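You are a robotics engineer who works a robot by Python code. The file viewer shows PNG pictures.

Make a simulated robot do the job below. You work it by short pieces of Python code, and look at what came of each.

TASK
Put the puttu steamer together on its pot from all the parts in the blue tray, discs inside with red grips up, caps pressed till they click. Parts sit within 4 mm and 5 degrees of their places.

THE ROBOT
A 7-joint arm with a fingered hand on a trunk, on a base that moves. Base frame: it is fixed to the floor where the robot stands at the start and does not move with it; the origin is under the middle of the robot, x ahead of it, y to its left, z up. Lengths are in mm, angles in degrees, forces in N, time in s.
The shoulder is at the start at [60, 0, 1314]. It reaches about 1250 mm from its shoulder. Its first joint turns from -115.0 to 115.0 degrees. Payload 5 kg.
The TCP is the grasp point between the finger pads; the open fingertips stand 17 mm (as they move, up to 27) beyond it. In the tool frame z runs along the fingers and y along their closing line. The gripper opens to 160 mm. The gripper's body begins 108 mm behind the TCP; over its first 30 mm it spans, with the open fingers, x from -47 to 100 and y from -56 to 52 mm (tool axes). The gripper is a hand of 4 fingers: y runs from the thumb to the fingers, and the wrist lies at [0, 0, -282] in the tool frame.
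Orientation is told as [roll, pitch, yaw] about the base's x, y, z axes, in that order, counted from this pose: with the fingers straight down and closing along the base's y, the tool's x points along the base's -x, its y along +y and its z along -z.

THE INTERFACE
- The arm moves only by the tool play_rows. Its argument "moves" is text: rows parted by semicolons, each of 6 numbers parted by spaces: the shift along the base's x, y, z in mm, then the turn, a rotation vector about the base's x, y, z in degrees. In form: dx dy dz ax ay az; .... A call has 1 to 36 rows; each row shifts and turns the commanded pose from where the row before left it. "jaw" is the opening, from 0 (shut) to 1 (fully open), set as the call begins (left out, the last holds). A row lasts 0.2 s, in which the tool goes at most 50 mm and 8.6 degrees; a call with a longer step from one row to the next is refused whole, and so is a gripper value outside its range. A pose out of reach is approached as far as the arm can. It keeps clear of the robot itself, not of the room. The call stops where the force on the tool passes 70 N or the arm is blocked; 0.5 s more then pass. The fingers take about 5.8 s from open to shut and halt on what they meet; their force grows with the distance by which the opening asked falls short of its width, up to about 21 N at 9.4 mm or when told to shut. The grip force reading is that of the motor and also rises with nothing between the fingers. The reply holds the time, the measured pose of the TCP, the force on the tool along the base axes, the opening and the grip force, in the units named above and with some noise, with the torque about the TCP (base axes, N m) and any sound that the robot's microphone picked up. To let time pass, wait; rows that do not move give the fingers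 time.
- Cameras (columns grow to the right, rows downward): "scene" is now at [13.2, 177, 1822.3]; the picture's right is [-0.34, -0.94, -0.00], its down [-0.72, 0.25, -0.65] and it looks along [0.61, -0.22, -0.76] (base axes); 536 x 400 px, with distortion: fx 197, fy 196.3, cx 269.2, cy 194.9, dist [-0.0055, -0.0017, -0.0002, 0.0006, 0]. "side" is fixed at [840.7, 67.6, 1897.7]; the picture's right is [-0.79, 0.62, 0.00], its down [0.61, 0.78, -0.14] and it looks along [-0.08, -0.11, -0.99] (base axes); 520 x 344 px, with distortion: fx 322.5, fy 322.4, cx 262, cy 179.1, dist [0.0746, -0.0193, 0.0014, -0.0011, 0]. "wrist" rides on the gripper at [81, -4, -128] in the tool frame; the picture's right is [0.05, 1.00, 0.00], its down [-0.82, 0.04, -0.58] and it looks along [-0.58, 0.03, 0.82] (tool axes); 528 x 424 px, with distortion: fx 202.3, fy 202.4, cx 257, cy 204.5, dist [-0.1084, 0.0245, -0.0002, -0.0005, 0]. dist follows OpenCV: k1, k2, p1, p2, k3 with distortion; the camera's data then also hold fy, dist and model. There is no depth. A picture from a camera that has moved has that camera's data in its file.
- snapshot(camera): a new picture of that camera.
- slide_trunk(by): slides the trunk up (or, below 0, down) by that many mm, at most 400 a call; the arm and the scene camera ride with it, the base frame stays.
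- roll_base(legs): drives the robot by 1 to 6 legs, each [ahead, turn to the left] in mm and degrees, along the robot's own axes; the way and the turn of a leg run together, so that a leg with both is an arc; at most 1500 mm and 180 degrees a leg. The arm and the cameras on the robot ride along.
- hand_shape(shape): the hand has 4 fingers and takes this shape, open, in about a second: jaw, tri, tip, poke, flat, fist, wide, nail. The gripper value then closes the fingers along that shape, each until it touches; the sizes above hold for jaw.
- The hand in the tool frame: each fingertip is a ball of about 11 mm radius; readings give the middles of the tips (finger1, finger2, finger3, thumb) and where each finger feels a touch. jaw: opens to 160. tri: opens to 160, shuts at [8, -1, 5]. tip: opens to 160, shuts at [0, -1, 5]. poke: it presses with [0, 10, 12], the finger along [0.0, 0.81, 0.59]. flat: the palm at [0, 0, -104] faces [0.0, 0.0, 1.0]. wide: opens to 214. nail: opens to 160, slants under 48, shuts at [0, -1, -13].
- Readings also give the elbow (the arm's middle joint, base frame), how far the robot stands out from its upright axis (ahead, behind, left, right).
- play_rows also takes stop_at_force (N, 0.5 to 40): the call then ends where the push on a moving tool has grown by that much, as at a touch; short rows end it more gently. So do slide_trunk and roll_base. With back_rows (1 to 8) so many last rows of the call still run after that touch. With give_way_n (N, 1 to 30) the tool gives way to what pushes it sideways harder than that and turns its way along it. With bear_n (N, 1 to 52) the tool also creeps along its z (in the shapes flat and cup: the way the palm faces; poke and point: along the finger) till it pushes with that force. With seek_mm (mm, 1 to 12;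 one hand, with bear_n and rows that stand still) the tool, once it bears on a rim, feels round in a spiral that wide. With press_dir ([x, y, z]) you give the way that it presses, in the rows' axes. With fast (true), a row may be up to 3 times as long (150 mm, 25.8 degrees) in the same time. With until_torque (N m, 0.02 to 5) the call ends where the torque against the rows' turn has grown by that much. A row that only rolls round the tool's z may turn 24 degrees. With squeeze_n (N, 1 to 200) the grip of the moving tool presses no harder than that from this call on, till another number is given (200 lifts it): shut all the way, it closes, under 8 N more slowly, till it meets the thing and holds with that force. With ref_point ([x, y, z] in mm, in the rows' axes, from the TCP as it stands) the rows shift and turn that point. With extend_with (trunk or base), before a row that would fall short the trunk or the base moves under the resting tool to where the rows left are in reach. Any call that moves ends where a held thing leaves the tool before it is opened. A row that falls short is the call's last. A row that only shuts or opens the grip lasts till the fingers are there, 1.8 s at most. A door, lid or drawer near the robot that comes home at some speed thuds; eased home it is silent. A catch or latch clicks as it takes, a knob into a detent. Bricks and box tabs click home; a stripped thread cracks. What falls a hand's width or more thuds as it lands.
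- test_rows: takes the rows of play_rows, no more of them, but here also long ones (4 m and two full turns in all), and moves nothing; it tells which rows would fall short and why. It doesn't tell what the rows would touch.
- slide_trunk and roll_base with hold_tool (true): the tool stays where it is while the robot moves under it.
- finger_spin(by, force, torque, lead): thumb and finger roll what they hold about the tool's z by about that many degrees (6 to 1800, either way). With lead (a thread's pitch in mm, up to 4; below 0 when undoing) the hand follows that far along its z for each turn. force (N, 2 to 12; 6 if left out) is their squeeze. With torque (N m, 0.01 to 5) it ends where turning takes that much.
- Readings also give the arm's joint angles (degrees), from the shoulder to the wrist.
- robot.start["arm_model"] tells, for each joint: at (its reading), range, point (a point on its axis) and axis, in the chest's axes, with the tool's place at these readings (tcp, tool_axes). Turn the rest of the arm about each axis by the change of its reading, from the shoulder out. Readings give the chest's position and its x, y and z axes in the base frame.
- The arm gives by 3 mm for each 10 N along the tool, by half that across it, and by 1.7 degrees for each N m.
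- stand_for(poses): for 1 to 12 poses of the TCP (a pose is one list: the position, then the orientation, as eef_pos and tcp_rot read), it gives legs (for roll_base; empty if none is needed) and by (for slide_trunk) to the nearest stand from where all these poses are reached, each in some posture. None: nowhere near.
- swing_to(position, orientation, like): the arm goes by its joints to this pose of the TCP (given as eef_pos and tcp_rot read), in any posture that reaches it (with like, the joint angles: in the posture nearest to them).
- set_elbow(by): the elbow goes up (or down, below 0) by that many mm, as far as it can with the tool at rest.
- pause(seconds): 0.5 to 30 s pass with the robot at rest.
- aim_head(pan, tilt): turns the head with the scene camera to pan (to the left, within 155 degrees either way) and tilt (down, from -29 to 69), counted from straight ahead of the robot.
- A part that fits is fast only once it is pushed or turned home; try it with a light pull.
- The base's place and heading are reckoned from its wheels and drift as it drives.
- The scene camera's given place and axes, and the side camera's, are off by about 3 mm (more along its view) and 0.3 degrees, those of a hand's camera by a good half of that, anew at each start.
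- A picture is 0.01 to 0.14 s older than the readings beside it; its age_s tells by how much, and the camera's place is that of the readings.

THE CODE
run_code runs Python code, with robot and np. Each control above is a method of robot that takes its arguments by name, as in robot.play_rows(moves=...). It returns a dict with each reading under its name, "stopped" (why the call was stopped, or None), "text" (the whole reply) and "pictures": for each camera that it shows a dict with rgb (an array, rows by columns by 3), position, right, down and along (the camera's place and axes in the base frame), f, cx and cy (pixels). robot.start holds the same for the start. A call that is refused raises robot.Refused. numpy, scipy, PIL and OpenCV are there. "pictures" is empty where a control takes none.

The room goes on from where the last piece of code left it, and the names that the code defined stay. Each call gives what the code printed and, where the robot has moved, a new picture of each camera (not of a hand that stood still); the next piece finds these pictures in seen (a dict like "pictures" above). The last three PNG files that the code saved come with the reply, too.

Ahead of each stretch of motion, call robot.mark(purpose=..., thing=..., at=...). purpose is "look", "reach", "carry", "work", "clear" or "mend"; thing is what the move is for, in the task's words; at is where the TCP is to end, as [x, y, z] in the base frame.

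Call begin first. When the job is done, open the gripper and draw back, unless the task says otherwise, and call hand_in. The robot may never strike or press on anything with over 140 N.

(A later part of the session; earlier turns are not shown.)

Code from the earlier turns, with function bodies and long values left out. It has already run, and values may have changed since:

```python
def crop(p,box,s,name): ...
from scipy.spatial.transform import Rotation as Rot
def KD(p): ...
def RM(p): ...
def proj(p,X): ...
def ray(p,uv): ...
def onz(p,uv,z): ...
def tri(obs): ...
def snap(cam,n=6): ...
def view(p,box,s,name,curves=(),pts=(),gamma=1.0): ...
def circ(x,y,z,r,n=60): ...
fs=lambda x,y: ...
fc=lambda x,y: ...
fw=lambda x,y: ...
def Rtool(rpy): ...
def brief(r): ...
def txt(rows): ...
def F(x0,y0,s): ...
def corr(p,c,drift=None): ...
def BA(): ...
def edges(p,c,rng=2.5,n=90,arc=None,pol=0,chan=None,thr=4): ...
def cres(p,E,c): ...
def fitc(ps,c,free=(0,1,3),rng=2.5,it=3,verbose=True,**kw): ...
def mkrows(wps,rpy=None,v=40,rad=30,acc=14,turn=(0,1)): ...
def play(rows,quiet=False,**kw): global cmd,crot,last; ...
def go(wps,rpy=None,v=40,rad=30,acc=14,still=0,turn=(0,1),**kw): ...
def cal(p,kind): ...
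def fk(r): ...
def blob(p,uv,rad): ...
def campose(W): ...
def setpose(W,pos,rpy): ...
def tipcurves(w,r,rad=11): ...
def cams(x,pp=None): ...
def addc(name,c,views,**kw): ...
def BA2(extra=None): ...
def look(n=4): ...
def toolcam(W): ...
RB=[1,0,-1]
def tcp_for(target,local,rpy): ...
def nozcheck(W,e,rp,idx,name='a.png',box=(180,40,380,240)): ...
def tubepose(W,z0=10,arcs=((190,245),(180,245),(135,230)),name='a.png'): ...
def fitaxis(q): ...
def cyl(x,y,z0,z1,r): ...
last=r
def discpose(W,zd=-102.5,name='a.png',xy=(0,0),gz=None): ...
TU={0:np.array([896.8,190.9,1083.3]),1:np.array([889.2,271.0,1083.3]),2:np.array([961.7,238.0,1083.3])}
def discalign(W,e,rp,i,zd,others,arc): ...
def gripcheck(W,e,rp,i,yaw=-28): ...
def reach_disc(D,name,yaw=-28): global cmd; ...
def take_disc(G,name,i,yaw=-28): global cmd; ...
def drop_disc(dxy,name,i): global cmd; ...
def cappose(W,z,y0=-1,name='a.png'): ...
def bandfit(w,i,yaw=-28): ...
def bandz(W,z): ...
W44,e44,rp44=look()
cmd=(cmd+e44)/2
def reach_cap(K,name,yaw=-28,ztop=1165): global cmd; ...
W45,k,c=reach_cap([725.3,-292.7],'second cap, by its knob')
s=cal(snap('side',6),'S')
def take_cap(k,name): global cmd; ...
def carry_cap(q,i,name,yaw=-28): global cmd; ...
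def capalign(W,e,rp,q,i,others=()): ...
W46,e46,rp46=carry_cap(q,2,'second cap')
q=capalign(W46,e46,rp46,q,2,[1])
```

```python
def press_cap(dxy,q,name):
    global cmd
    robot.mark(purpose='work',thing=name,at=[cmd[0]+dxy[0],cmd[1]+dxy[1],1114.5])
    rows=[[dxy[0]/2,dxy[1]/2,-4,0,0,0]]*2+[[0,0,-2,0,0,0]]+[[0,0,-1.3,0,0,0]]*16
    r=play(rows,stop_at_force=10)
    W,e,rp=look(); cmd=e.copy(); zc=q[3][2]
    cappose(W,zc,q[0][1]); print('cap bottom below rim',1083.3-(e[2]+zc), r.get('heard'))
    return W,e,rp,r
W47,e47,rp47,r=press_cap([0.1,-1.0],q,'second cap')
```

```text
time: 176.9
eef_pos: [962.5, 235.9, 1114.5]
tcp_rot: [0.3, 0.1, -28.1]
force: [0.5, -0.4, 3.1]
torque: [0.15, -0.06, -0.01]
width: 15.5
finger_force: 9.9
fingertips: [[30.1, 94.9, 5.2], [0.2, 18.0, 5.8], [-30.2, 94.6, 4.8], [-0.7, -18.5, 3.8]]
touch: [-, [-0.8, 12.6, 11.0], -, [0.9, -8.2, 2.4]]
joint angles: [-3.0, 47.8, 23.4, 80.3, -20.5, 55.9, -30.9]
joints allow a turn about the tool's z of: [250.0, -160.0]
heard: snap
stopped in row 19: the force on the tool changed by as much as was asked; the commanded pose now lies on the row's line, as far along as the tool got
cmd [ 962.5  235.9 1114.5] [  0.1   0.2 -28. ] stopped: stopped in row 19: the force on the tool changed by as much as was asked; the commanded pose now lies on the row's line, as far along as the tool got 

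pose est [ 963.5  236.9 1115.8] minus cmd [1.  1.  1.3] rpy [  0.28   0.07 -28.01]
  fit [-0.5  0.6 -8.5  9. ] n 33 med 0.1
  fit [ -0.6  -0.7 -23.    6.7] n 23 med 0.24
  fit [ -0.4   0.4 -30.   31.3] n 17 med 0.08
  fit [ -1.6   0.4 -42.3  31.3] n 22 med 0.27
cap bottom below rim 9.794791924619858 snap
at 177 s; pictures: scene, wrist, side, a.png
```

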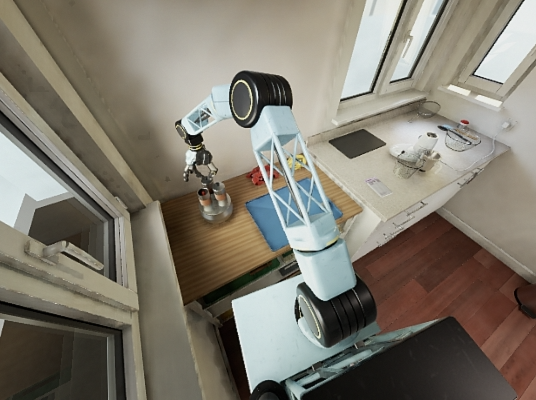

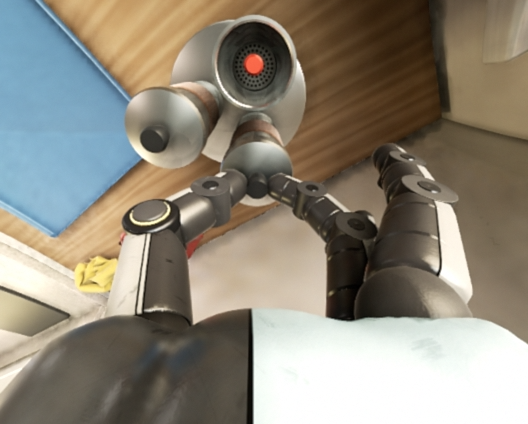

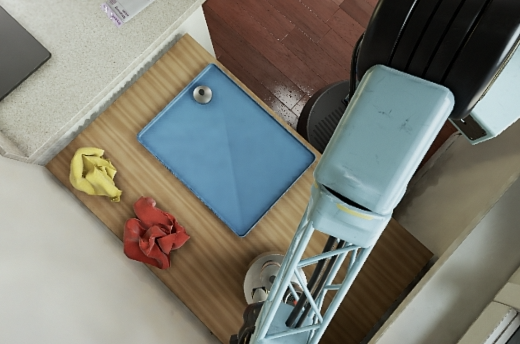

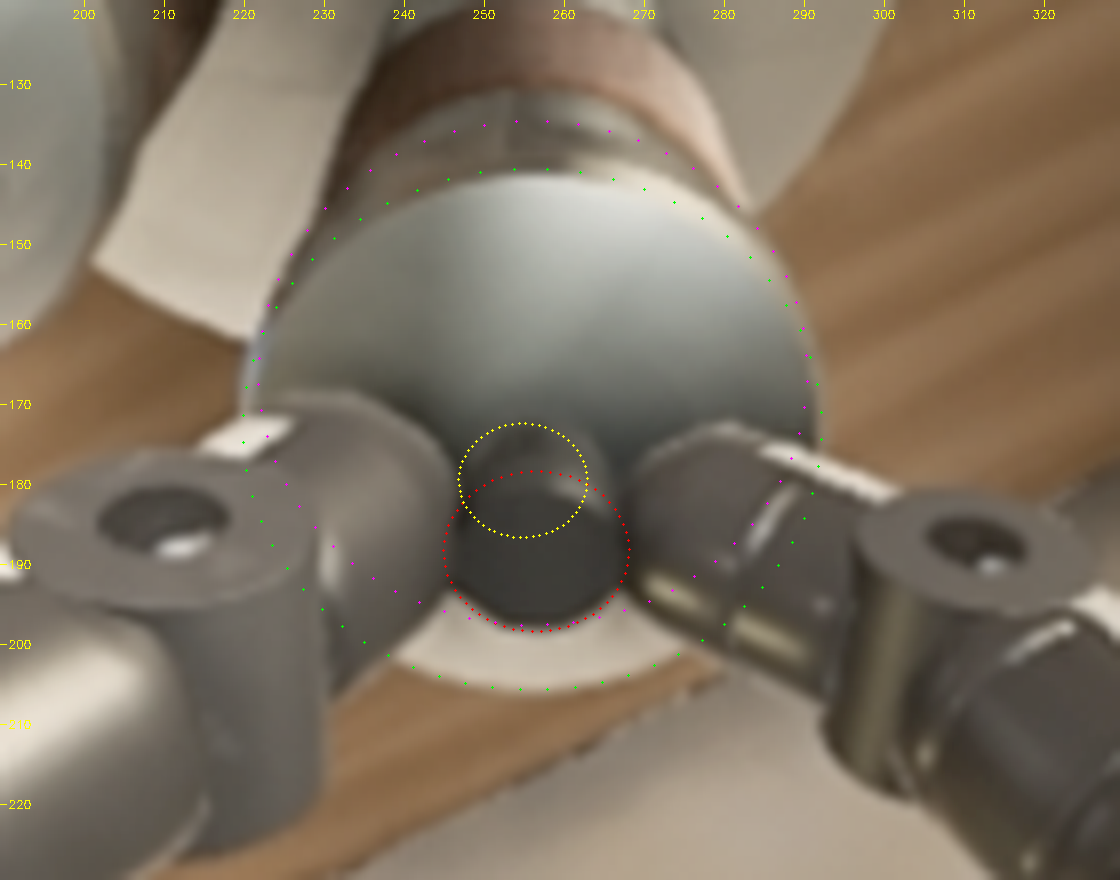

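```python
def pull_release(name):
    global cmd
    robot.mark(purpose='work',thing=name,at=list(cmd))
    cmd[2]-=1
    r=play([[0,0,2.2,0,0,0]]*2+[[0]*6]*3)
    if r['mean force'][2]>-1.1: print('NOT SURE'); return False
    r=play([[0,0,-2.2,0,0,0]]*2+[[0,0,-0.8,0,0,0]])
    robot.mark(purpose='clear',thing=name,at=[cmd[0],cmd[1],1165])
    r=play([[0,0,2.2,0,0,0],[0]*6,[0]*6,[0]*6],jaw=0.22)
    W,e,rp=look(); cmd=(cmd+e)/2
    return last['width']>28 and not last.get('touch')
if pull_release('second cap'):
    W48,k,c=reach_cap([729.0,-384.6],'third cap, by its knob')
    s=cal(snap('side',6),'S'); view(s,(230,240,325,335),8,'b.png',curves=[circ(*TU[i][:2],1085,31.3) for i in (0,2)]+[circ(*TU[i][:2],1106.5,9) for i in (0,2)])
```

```text
time: 178.0
eef_pos: [961.9, 236.8, 1116.1]
tcp_rot: [0.2, 0.1, -28.1]
force: [-0.3, 0.4, -1.8]
mean force: [0.29, 0.66, -2.4]
torque: [0.06, -0.04, 0.0]
width: 15.4
finger_force: 10.1
fingertips: [[30.1, 94.9, 5.2], [0.2, 18.0, 5.8], [-30.2, 94.6, 4.8], [-0.7, -18.5, 3.8]]
touch: [-, [0.0, 12.3, 8.4], -, [1.2, -8.6, 4.1]]
joint angles: [-3.0, 47.6, 23.4, 80.3, -20.4, 56.2, -30.9]
joints allow a turn about the tool's z of: [250.0, -160.0]
cmd [ 963.5  236.9 1119.2] [  0.1   0.2 -28. ] stopped: None 

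time: 178.9
eef_pos: [961.6, 238.1, 1115.9]
tcp_rot: [0.4, 0.0, -28.2]
force: [0.6, 0.0, 3.3]
torque: [0.11, -0.03, 0.01]
width: 15.5
finger_force: 9.7
fingertips: [[30.1, 94.9, 5.2], [0.2, 18.0, 5.8], [-30.2, 94.6, 4.8], [-0.7, -18.5, 3.8]]
touch: [-, [0.1, 13.1, 11.1], -, [1.2, -8.9, 2.7]]
joint angles: [-3.0, 47.8, 23.4, 80.4, -20.5, 55.8, -30.9]
joints allow a turn about the tool's z of: [250.0, -160.0]
cmd [ 963.5  236.9 1114. ] [  0.1   0.2 -28. ] stopped: None 

time: 180.1
eef_pos: [962.1, 236.7, 1115.1]
tcp_rot: [0.2, 0.1, -28.0]
force: [-0.3, 0.3, -0.2]
mean force: [0.1, 0.03, 0.67]
torque: [0.04, 0.0, -0.04]
width: 33.6
finger_force: 0.1
fingertips: [[30.0, 110.4, -3.5], [-0.1, 28.0, 6.5], [-29.4, 114.8, -5.9], [0.1, -29.7, 3.4]]
joint angles: [-3.1, 47.8, 23.3, 80.4, -20.5, 56.0, -30.8]
joints allow a turn about the tool's z of: [250.0, -160.0]
cmd [ 963.5  236.9 1116.2] [  0.1   0.2 -28. ] stopped: None 

pose est [ 962.3  236.9 1115. ] minus cmd [-1.2 -0.  -1.2] rpy [  0.12   0.13 -27.98]
time: 185.0
eef_pos: [728.7, -386.4, 926.5]
tcp_rot: [0.2, 0.1, -28.0]
force: [0.4, -0.5, 0.3]
torque: [-0.01, -0.01, 0.0]
width: 33.2
finger_force: 0.1
fingertips: [[29.2, 122.6, -12.5], [-0.5, 28.0, 6.9], [-30.8, 124.8, -16.0], [0.1, -29.7, 3.4]]
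joint angles: [48.7, 50.7, 15.3, 104.9, -25.7, 27.9, -77.6]
joints allow a turn about the tool's z of: [320.0, -120.0]
cmd [ 731.1 -384.9  926. ] [  0.1   0.2 -28. ] stopped: None 

pose est [ 729.3 -386.7  927. ] minus cmd [-1.8 -1.7  1. ] rpy [  0.12   0.1  -27.98]
  fit [ 730.4 -384.4  892.5    9. ] n 48 med 0.1
  fit [ 730.6 -384.3  871.    31.3] n 38 med 0.11
at 185 s; pictures: scene, wrist, side, a.png, b.png
```

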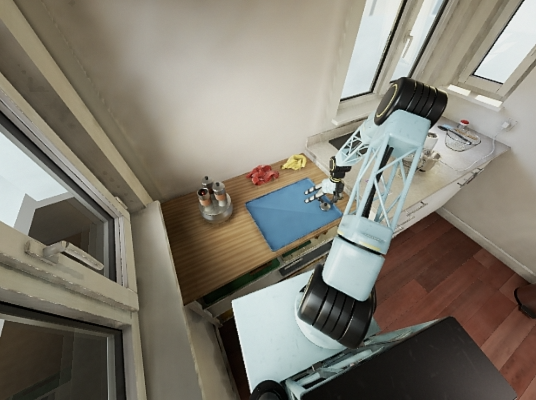

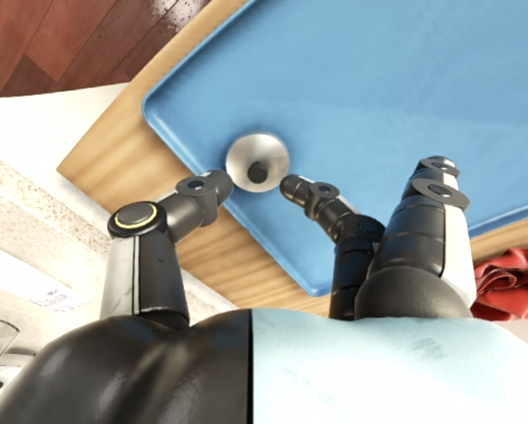

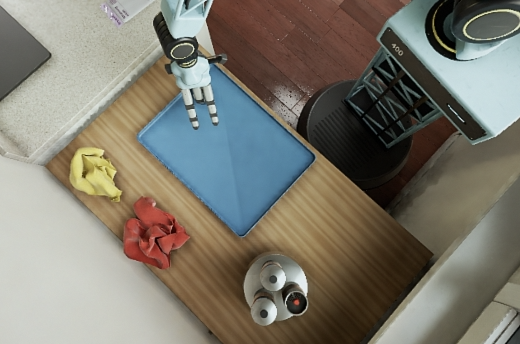

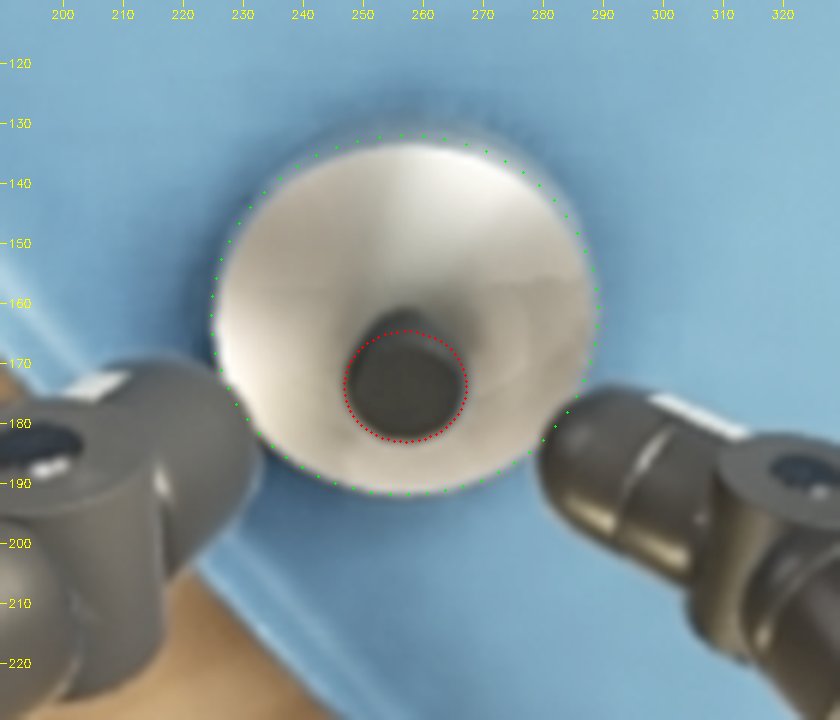

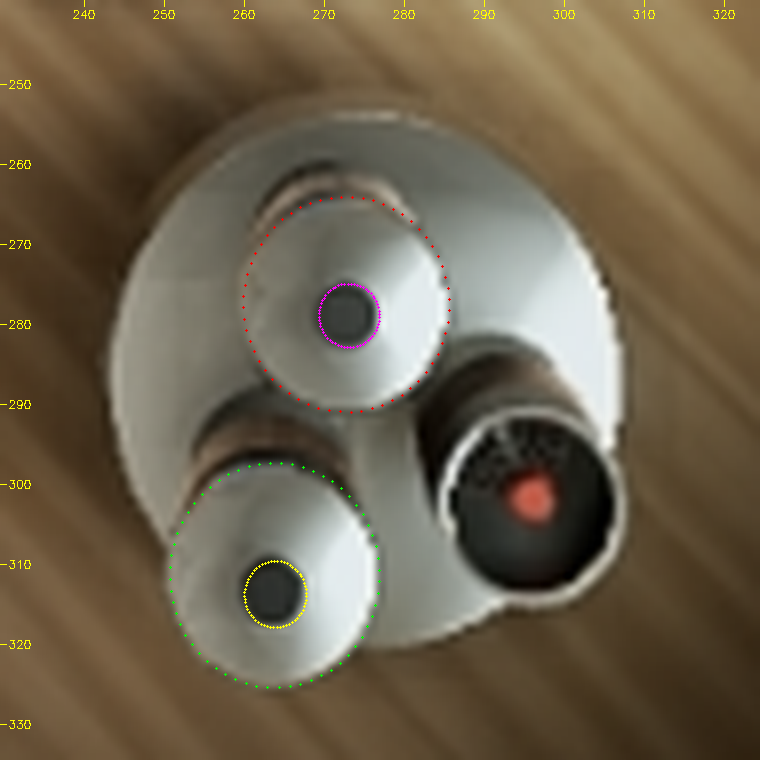

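```python
q=take_cap(k,'third cap')
t=last['touch']; assert last['finger_force']>7 and t[1] and t[3]
W49,e49,rp49=carry_cap(q,1,'third cap')
q=capalign(W49,e49,rp49,q,1)
```

```text
None
pose est [ 733.1 -385.   900.1] minus cmd [ 0.6 -0.3 -0.2] rpy [  0.22   0.09 -27.98]
time: 188.7
eef_pos: [732.9, -384.8, 900.7]
tcp_rot: [0.3, 0.1, -28.0]
force: [0.9, 0.2, 1.3]
mean force: [-0.01, 0.38, 1.45]
torque: [0.05, -0.04, -0.04]
width: 15.3
finger_force: 9.7
fingertips: [[29.6, 108.7, -4.3], [0.0, 13.3, 6.4], [-29.1, 107.3, -1.8], [0.7, -22.6, 4.4]]
touch: [-, [0.4, 8.3, 10.4], -, [0.3, -12.9, 4.0]]
joint angles: [47.8, 53.3, 14.4, 103.8, -26.3, 26.2, -77.0]
joints allow a turn about the tool's z of: [320.0, -120.0]
cmd [ 732.6 -384.6  900.3] [  0.1   0.2 -28. ] stopped: None 

pose est [ 733.2 -385.1  901. ] minus cmd [ 0.7 -0.4  0.7] rpy [  0.26   0.04 -28.03]
  fit [-2.2 -2.9 -8.4  9. ] n 33 med 0.11
  fit [ -2.3  -3.8 -22.9   6.7] n 30 med 0.27
  fit [ -2.   -3.7 -29.9  31.3] n 17 med 0.07
  fit [ -2.4  -2.4 -42.2  31.3] n 22 med 0.18
time: 194.3
eef_pos: [891.3, 274.5, 1137.7]
tcp_rot: [0.2, 0.1, -28.0]
force: [0.2, -0.2, -1.2]
torque: [-0.01, 0.02, 0.0]
width: 13.4
finger_force: 4.5
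fingertips: [[30.5, 101.9, 1.4], [-0.4, 15.2, 7.2], [-30.1, 102.9, 1.1], [0.7, -22.6, 4.4]]
touch: [-, [1.6, 6.9, 5.6], -, [0.1, -11.5, 4.0]]
joint angles: [-4.9, 41.2, 25.0, 90.2, -20.2, 53.1, -25.2]
joints allow a turn about the tool's z of: [250.0, -170.0]
cmd [ 892.2  273.  1138.5] [  0.1   0.2 -28. ] stopped: None 

pose est [ 891.9  274.3 1138.4] minus cmd [-0.4  1.3 -0.1] rpy [  0.17   0.14 -27.99]
  fit [-2.6 -1.9 -8.4  9. ] n 33 med 0.2
  fit [ -1.7  -2.4 -22.9   6.7] n 19 med 0.22
  fit [ -2.6  -3.1 -29.9  31.3] n 16 med 0.05
  fit [ -3.3  -3.1 -42.2  31.3] n 21 med 0.29
  fit [ 888.8  271.5 1048.5   28. ] n 30 med 0.12
  fit [ 888.6  272.4 1006.9   30.5] n 30 med 0.19
band offs [-0.42  0.54] [-0.65  1.38]
cap off [-0.81  2.5  12.87]
at 194 s; pictures: scene, wrist, side, a.png, b.png
```

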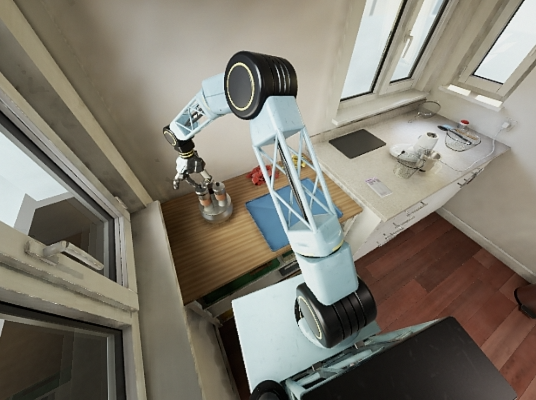

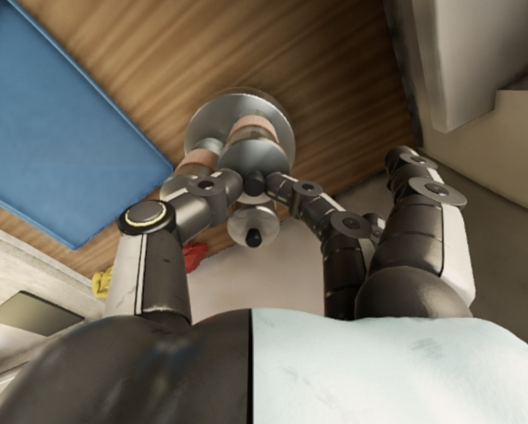

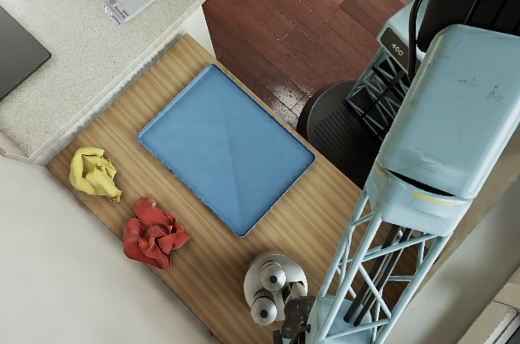

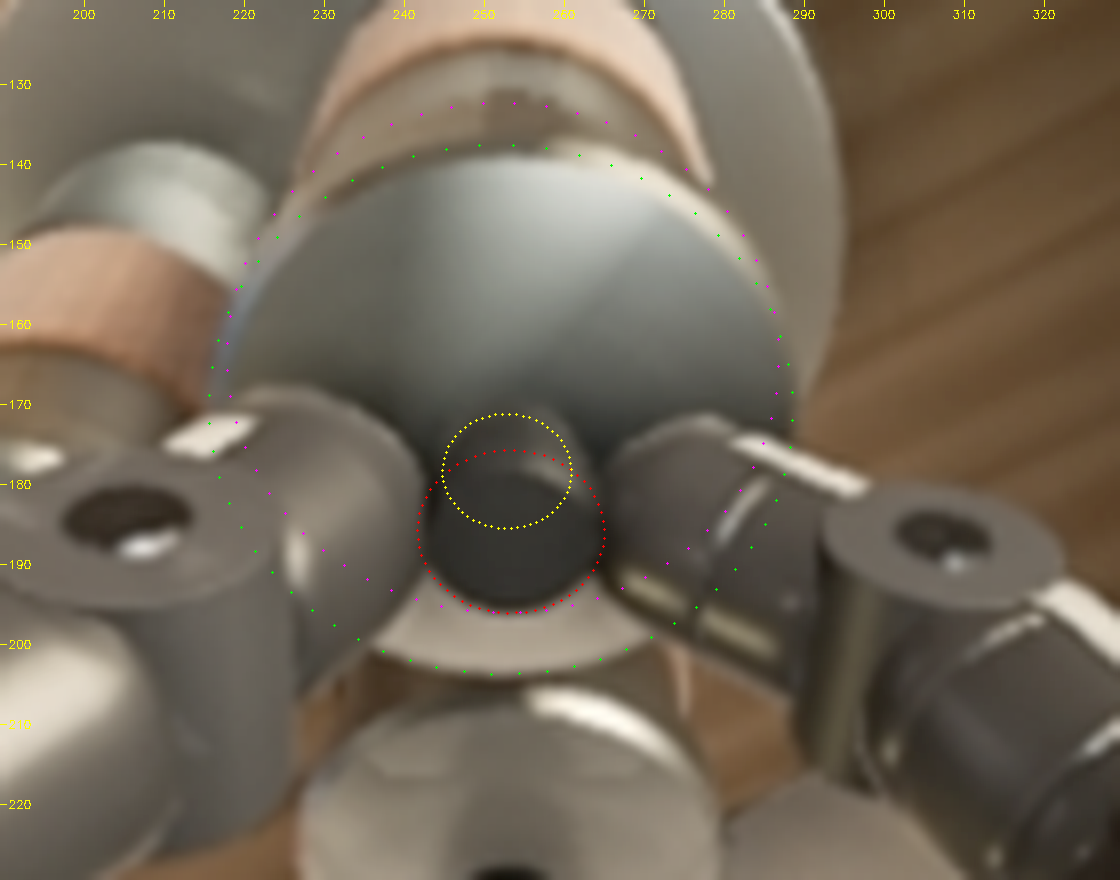

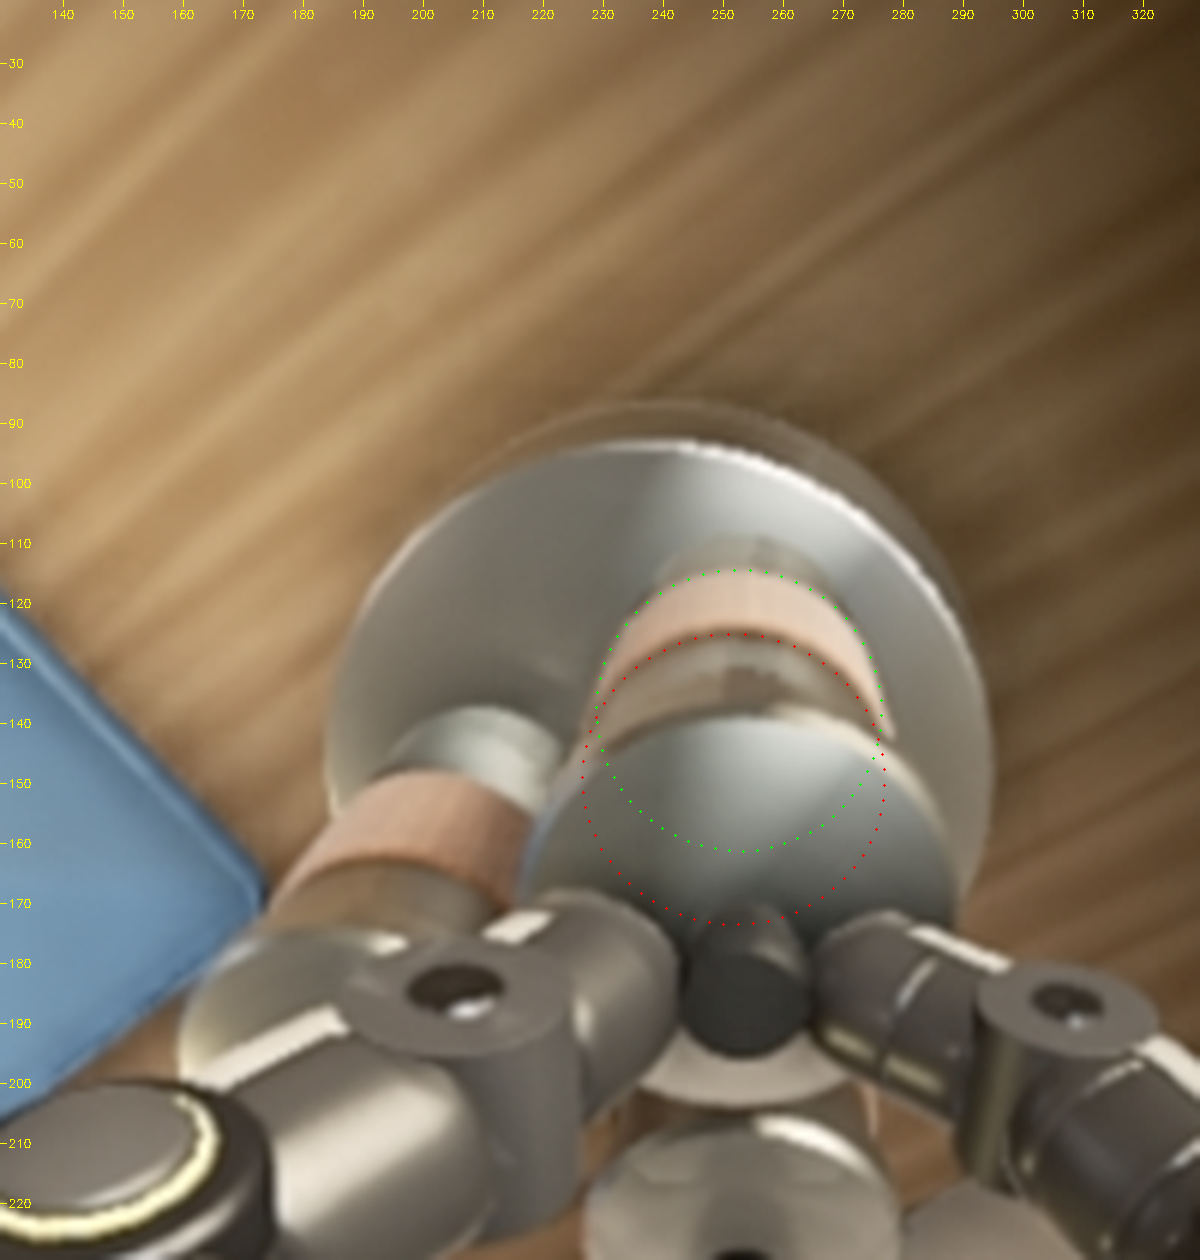

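```python
W50,e50,rp50,r=press_cap([0.1,-1.5],q,'third cap')
```

```text
time: 198.5
eef_pos: [893.0, 272.1, 1115.1]
tcp_rot: [0.5, -0.1, -28.2]
force: [-0.2, -0.8, 3.0]
torque: [0.04, -0.06, 0.02]
width: 14.7
finger_force: 9.6
fingertips: [[29.8, 95.4, 4.3], [-0.4, 13.9, 5.9], [-29.6, 94.7, 3.7], [0.7, -22.6, 4.4]]
touch: [-, [1.5, 9.2, 10.5], -, [-0.5, -12.3, 3.2]]
joint angles: [-5.1, 42.5, 24.3, 91.0, -20.8, 50.5, -24.9]
joints allow a turn about the tool's z of: [250.0, -170.0]
heard: snap
stopped in row 19: the force on the tool changed by as much as was asked; the commanded pose now lies on the row's line, as far along as the tool got
cmd [ 893.   272.1 1115.1] [  0.1   0.2 -28. ] stopped: stopped in row 19: the force on the tool changed by as much as was asked; the commanded pose now lies on the row's line, as far along as the tool got 

pose est [ 893.6  272.4 1115.5] minus cmd [0.6 0.3 0.4] rpy [  0.49  -0.15 -28.09]
  fit [-2.3 -2.5 -8.4  9. ] n 33 med 0.1
  fit [ -1.5  -3.1 -22.9   6.7] n 21 med 0.38
  fit [ -2.1  -3.5 -29.9  31.3] n 17 med 0.02
  fit [ -3.1  -3.4 -42.2  31.3] n 25 med 0.26
cap bottom below rim 10.004529051282816 snap
at 198 s; pictures: scene, wrist, side, a.png
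```

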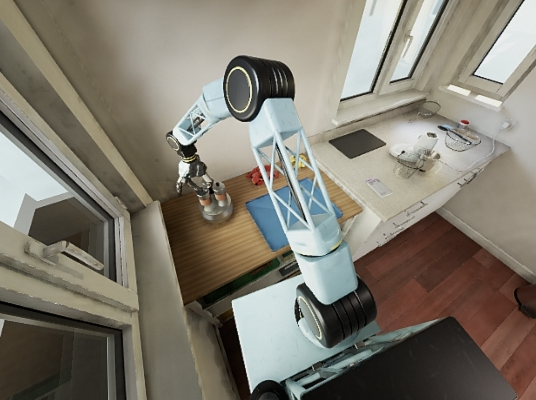

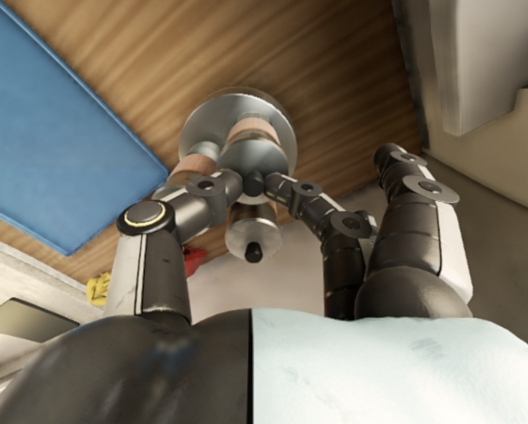

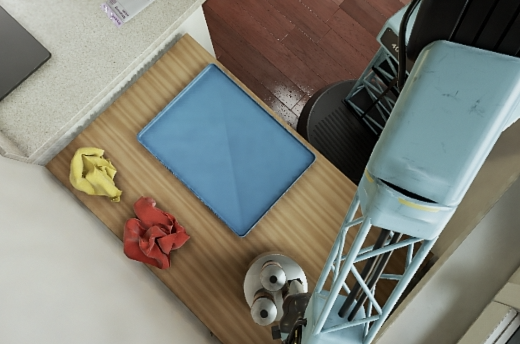

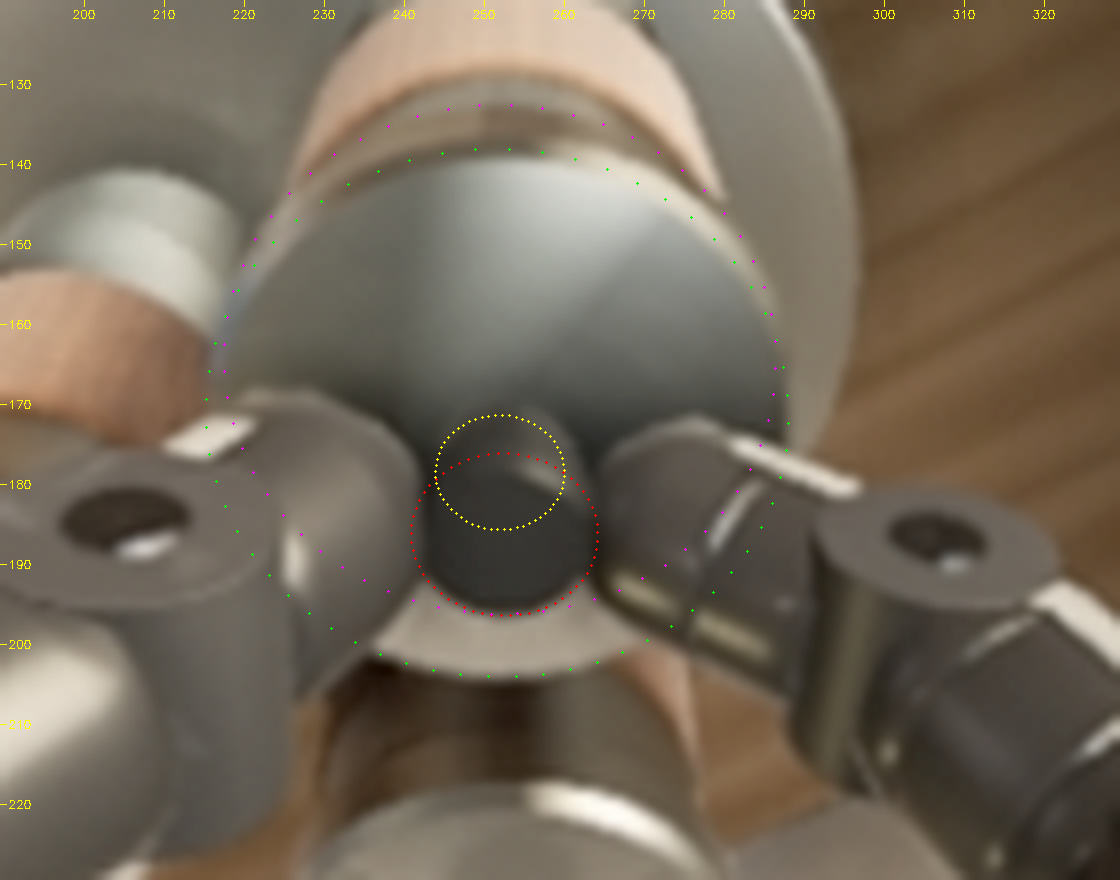

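```python
if pull_release('third cap'):
    robot.mark(purpose='clear',thing='puttu steamer',at=[740,120,1220])
    go([[cmd[0],cmd[1],1185],[740,120,1220]],v=35,acc=10,rad=35,jaw=1.0)
    W51,e,rp=look(6); w=cal(setpose(W51,e,rp),'W')
    s=cal(snap('side',8),'S'); c=cal(snap('scene',8),'C')
    cur=[circ(*TU[i][:2],1085.3,31.3) for i in range(3)]+[circ(*TU[i][:2],1106.8,9) for i in range(3)]+[circ(915.7,233,954,89.3)]
    print('lid'); fitc(s,[915.7,233,954,89.3],free=(0,1),arc=[(140,330)])
    for i in range(3):
        k=fitc(s,[*TU[i][:2],1106.8,9],free=(0,1),pol=1,rng=1.5); print('knob off tube axis',(k[:2]-TU[i][:2]).round(1))
    view(s,(230,240,325,335),8,'a.png',curves=cur); view(c,(190,160,245,230),12,'b.png')
    u=proj(w,[916,233,1030])[0]; view(w,(max(0,u[0]-110),max(0,u[1]-90),min(528,u[0]+110),u[1]+90),5,'c.png',curves=cur)
```

```text
time: 199.9
eef_pos: [891.0, 271.3, 1118.5]
tcp_rot: [0.0, 0.3, -28.1]
force: [0.4, 0.1, -3.1]
mean force: [0.26, 0.26, -2.15]
torque: [0.06, -0.05, 0.01]
width: 14.8
finger_force: 4.0
fingertips: [[30.2, 101.0, 1.4], [0.0, 15.4, 7.5], [-29.8, 101.6, 2.2], [0.7, -22.6, 4.4]]
touch: [-, [1.2, 8.0, 8.4], -, [-0.2, -11.9, 4.1]]
joint angles: [-5.0, 42.4, 24.5, 90.7, -20.5, 51.6, -25.2]
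joints allow a turn about the tool's z of: [250.0, -170.0]
cmd [ 893.6  272.4 1118.9] [  0.1   0.2 -28. ] stopped: None 

time: 200.7
eef_pos: [892.7, 271.9, 1115.5]
tcp_rot: [0.1, 0.3, -28.1]
force: [0.3, -0.1, 2.6]
torque: [0.05, -0.07, 0.02]
width: 14.9
finger_force: 5.3
fingertips: [[29.4, 101.8, 1.2], [0.0, 14.8, 6.4], [-30.5, 101.8, 1.6], [0.7, -22.6, 4.4]]
touch: [-, [-0.4, 10.3, 11.5], -, [-0.3, -12.4, 4.2]]
joint angles: [-5.1, 42.7, 24.4, 90.6, -20.6, 51.4, -25.1]
joints allow a turn about the tool's z of: [250.0, -170.0]
cmd [ 893.6  272.4 1113.7] [  0.1   0.2 -28. ] stopped: None 

time: 202.0
eef_pos: [892.2, 272.1, 1114.7]
tcp_rot: [0.0, 0.5, -28.1]
force: [1.7, -0.1, 0.4]
mean force: [0.28, -0.08, 0.41]
torque: [-0.02, 0.01, 0.02]
width: 36.5
finger_force: 0.0
fingertips: [[29.9, 115.9, -7.3], [0.3, 26.6, 6.8], [-30.4, 118.1, -9.7], [-0.3, -32.0, 4.2]]
joint angles: [-5.2, 42.7, 24.3, 90.6, -20.6, 51.5, -25.1]
joints allow a turn about the tool's z of: [250.0, -170.0]
cmd [ 893.6  272.4 1115.9] [  0.1   0.2 -28. ] stopped: None 

pose est [ 892.4  272.3 1115.7] minus cmd [-1.2 -0.1 -0.2] rpy [-1.000e-02  4.300e-01 -2.802e+01]
time: 204.8
eef_pos: [739.1, 120.0, 1220.0]
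tcp_rot: [0.2, 0.2, -28.1]
force: [0.3, 0.0, -0.3]
torque: [-0.04, 0.02, -0.01]
width: 160.1
finger_force: 0.0
fingertips: [[30.0, 124.9, -15.6], [-0.2, 91.1, 5.3], [-30.1, 124.6, -15.2], [-0.2, -91.7, 3.9]]
joint angles: [11.9, 16.9, 28.4, 117.7, -10.5, 47.7, -39.3]
joints allow a turn about the tool's z of: [230.0, -180.0]
cmd [ 740.  120. 1220.] [  0.1   0.2 -28. ] stopped: None 

pose est [ 739.4  120.7 1220.5] minus cmd [-0.6  0.7  0.5] rpy [  0.16   0.18 -28.01]
lid
  fit [915.7 233.2 954.   89.3] n 48 med 0.19
  fit [ 897.5  190.1 1106.8    9. ] n 90 med 0.1
knob off tube axis [ 0.7 -0.8]
  fit [ 889.6  269.3 1106.8    9. ] n 90 med 0.1
knob off tube axis [ 0.4 -1.7]
  fit [ 961.9  236.5 1106.8    9. ] n 90 med 0.1
knob off tube axis [ 0.2 -1.5]
at 205 s; pictures: scene, wrist, side, a.png, b.png, c.png
```

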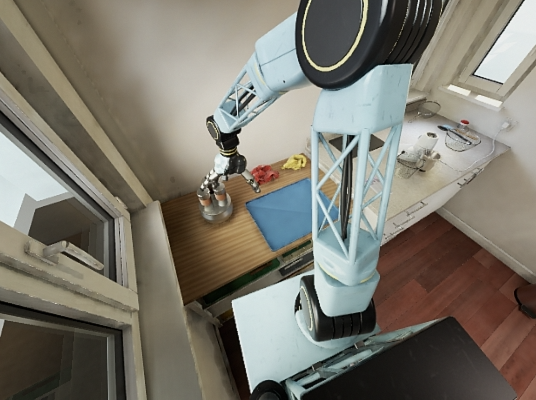

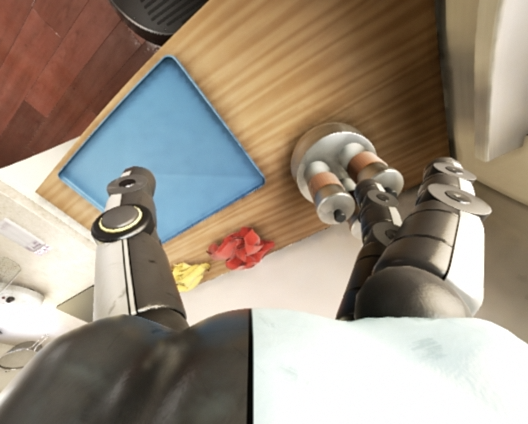

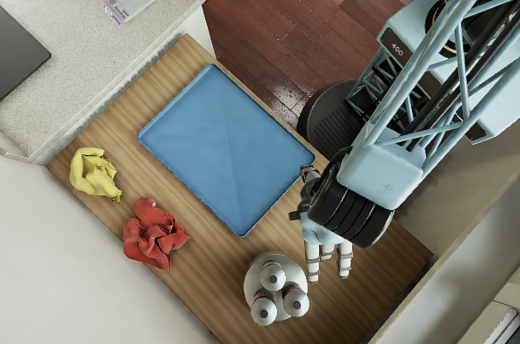

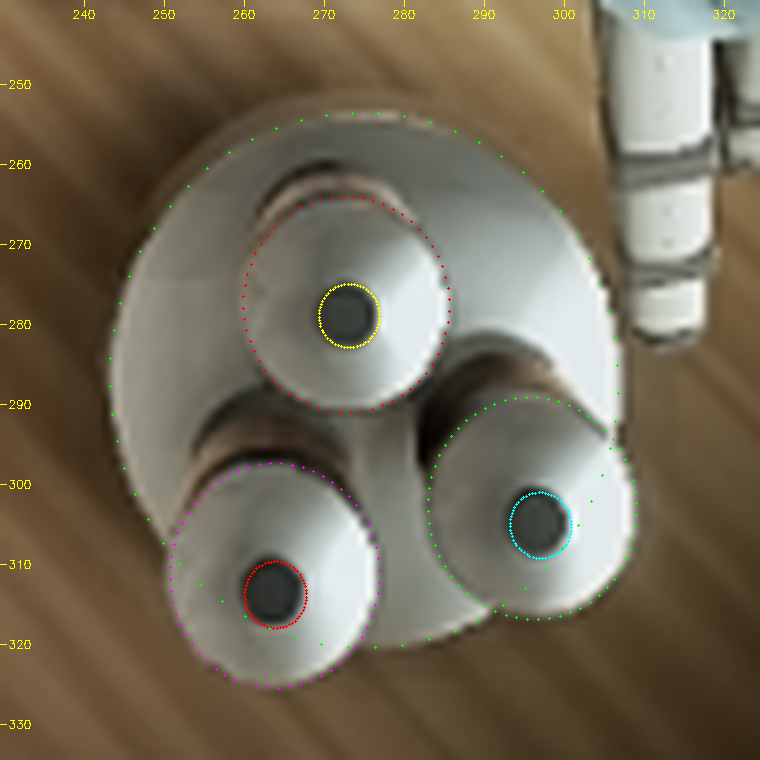

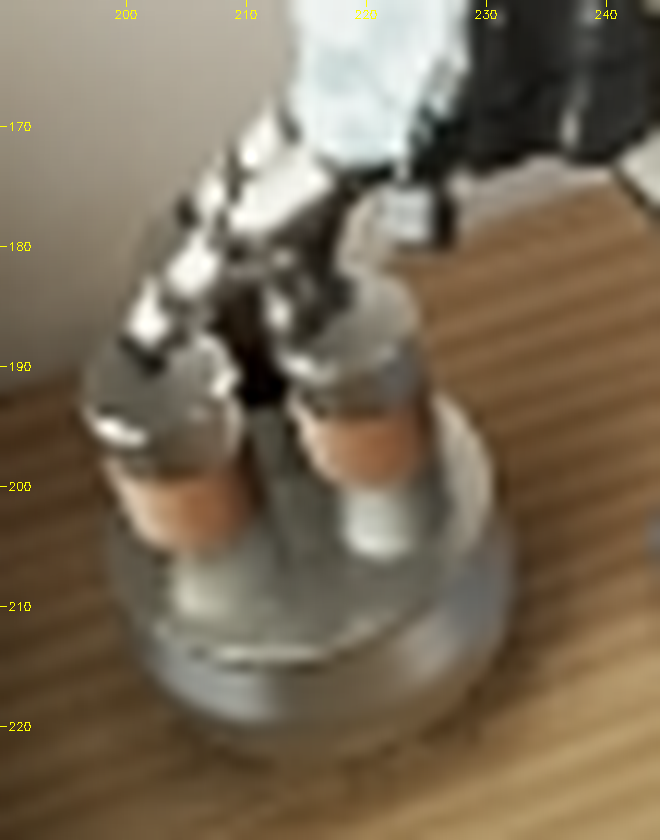

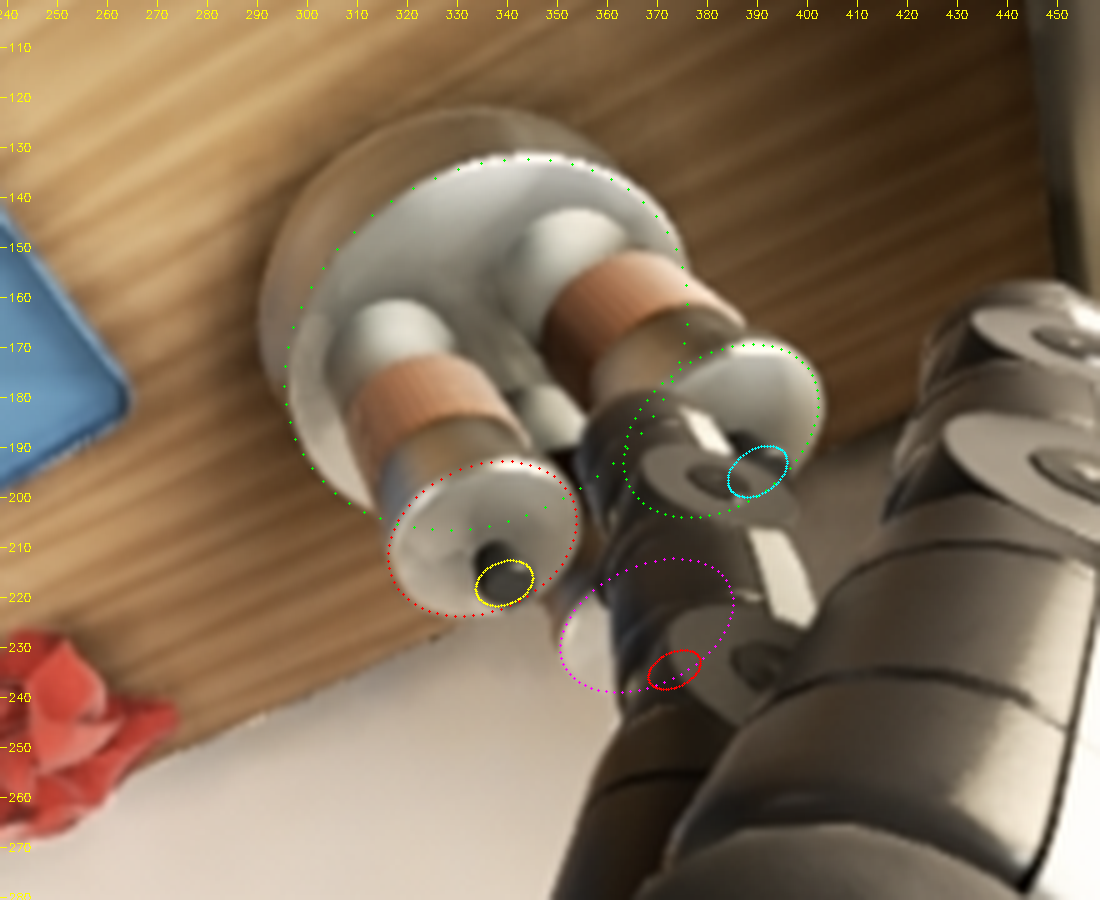

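Request:
hand_in()

```text
Handed in.
```

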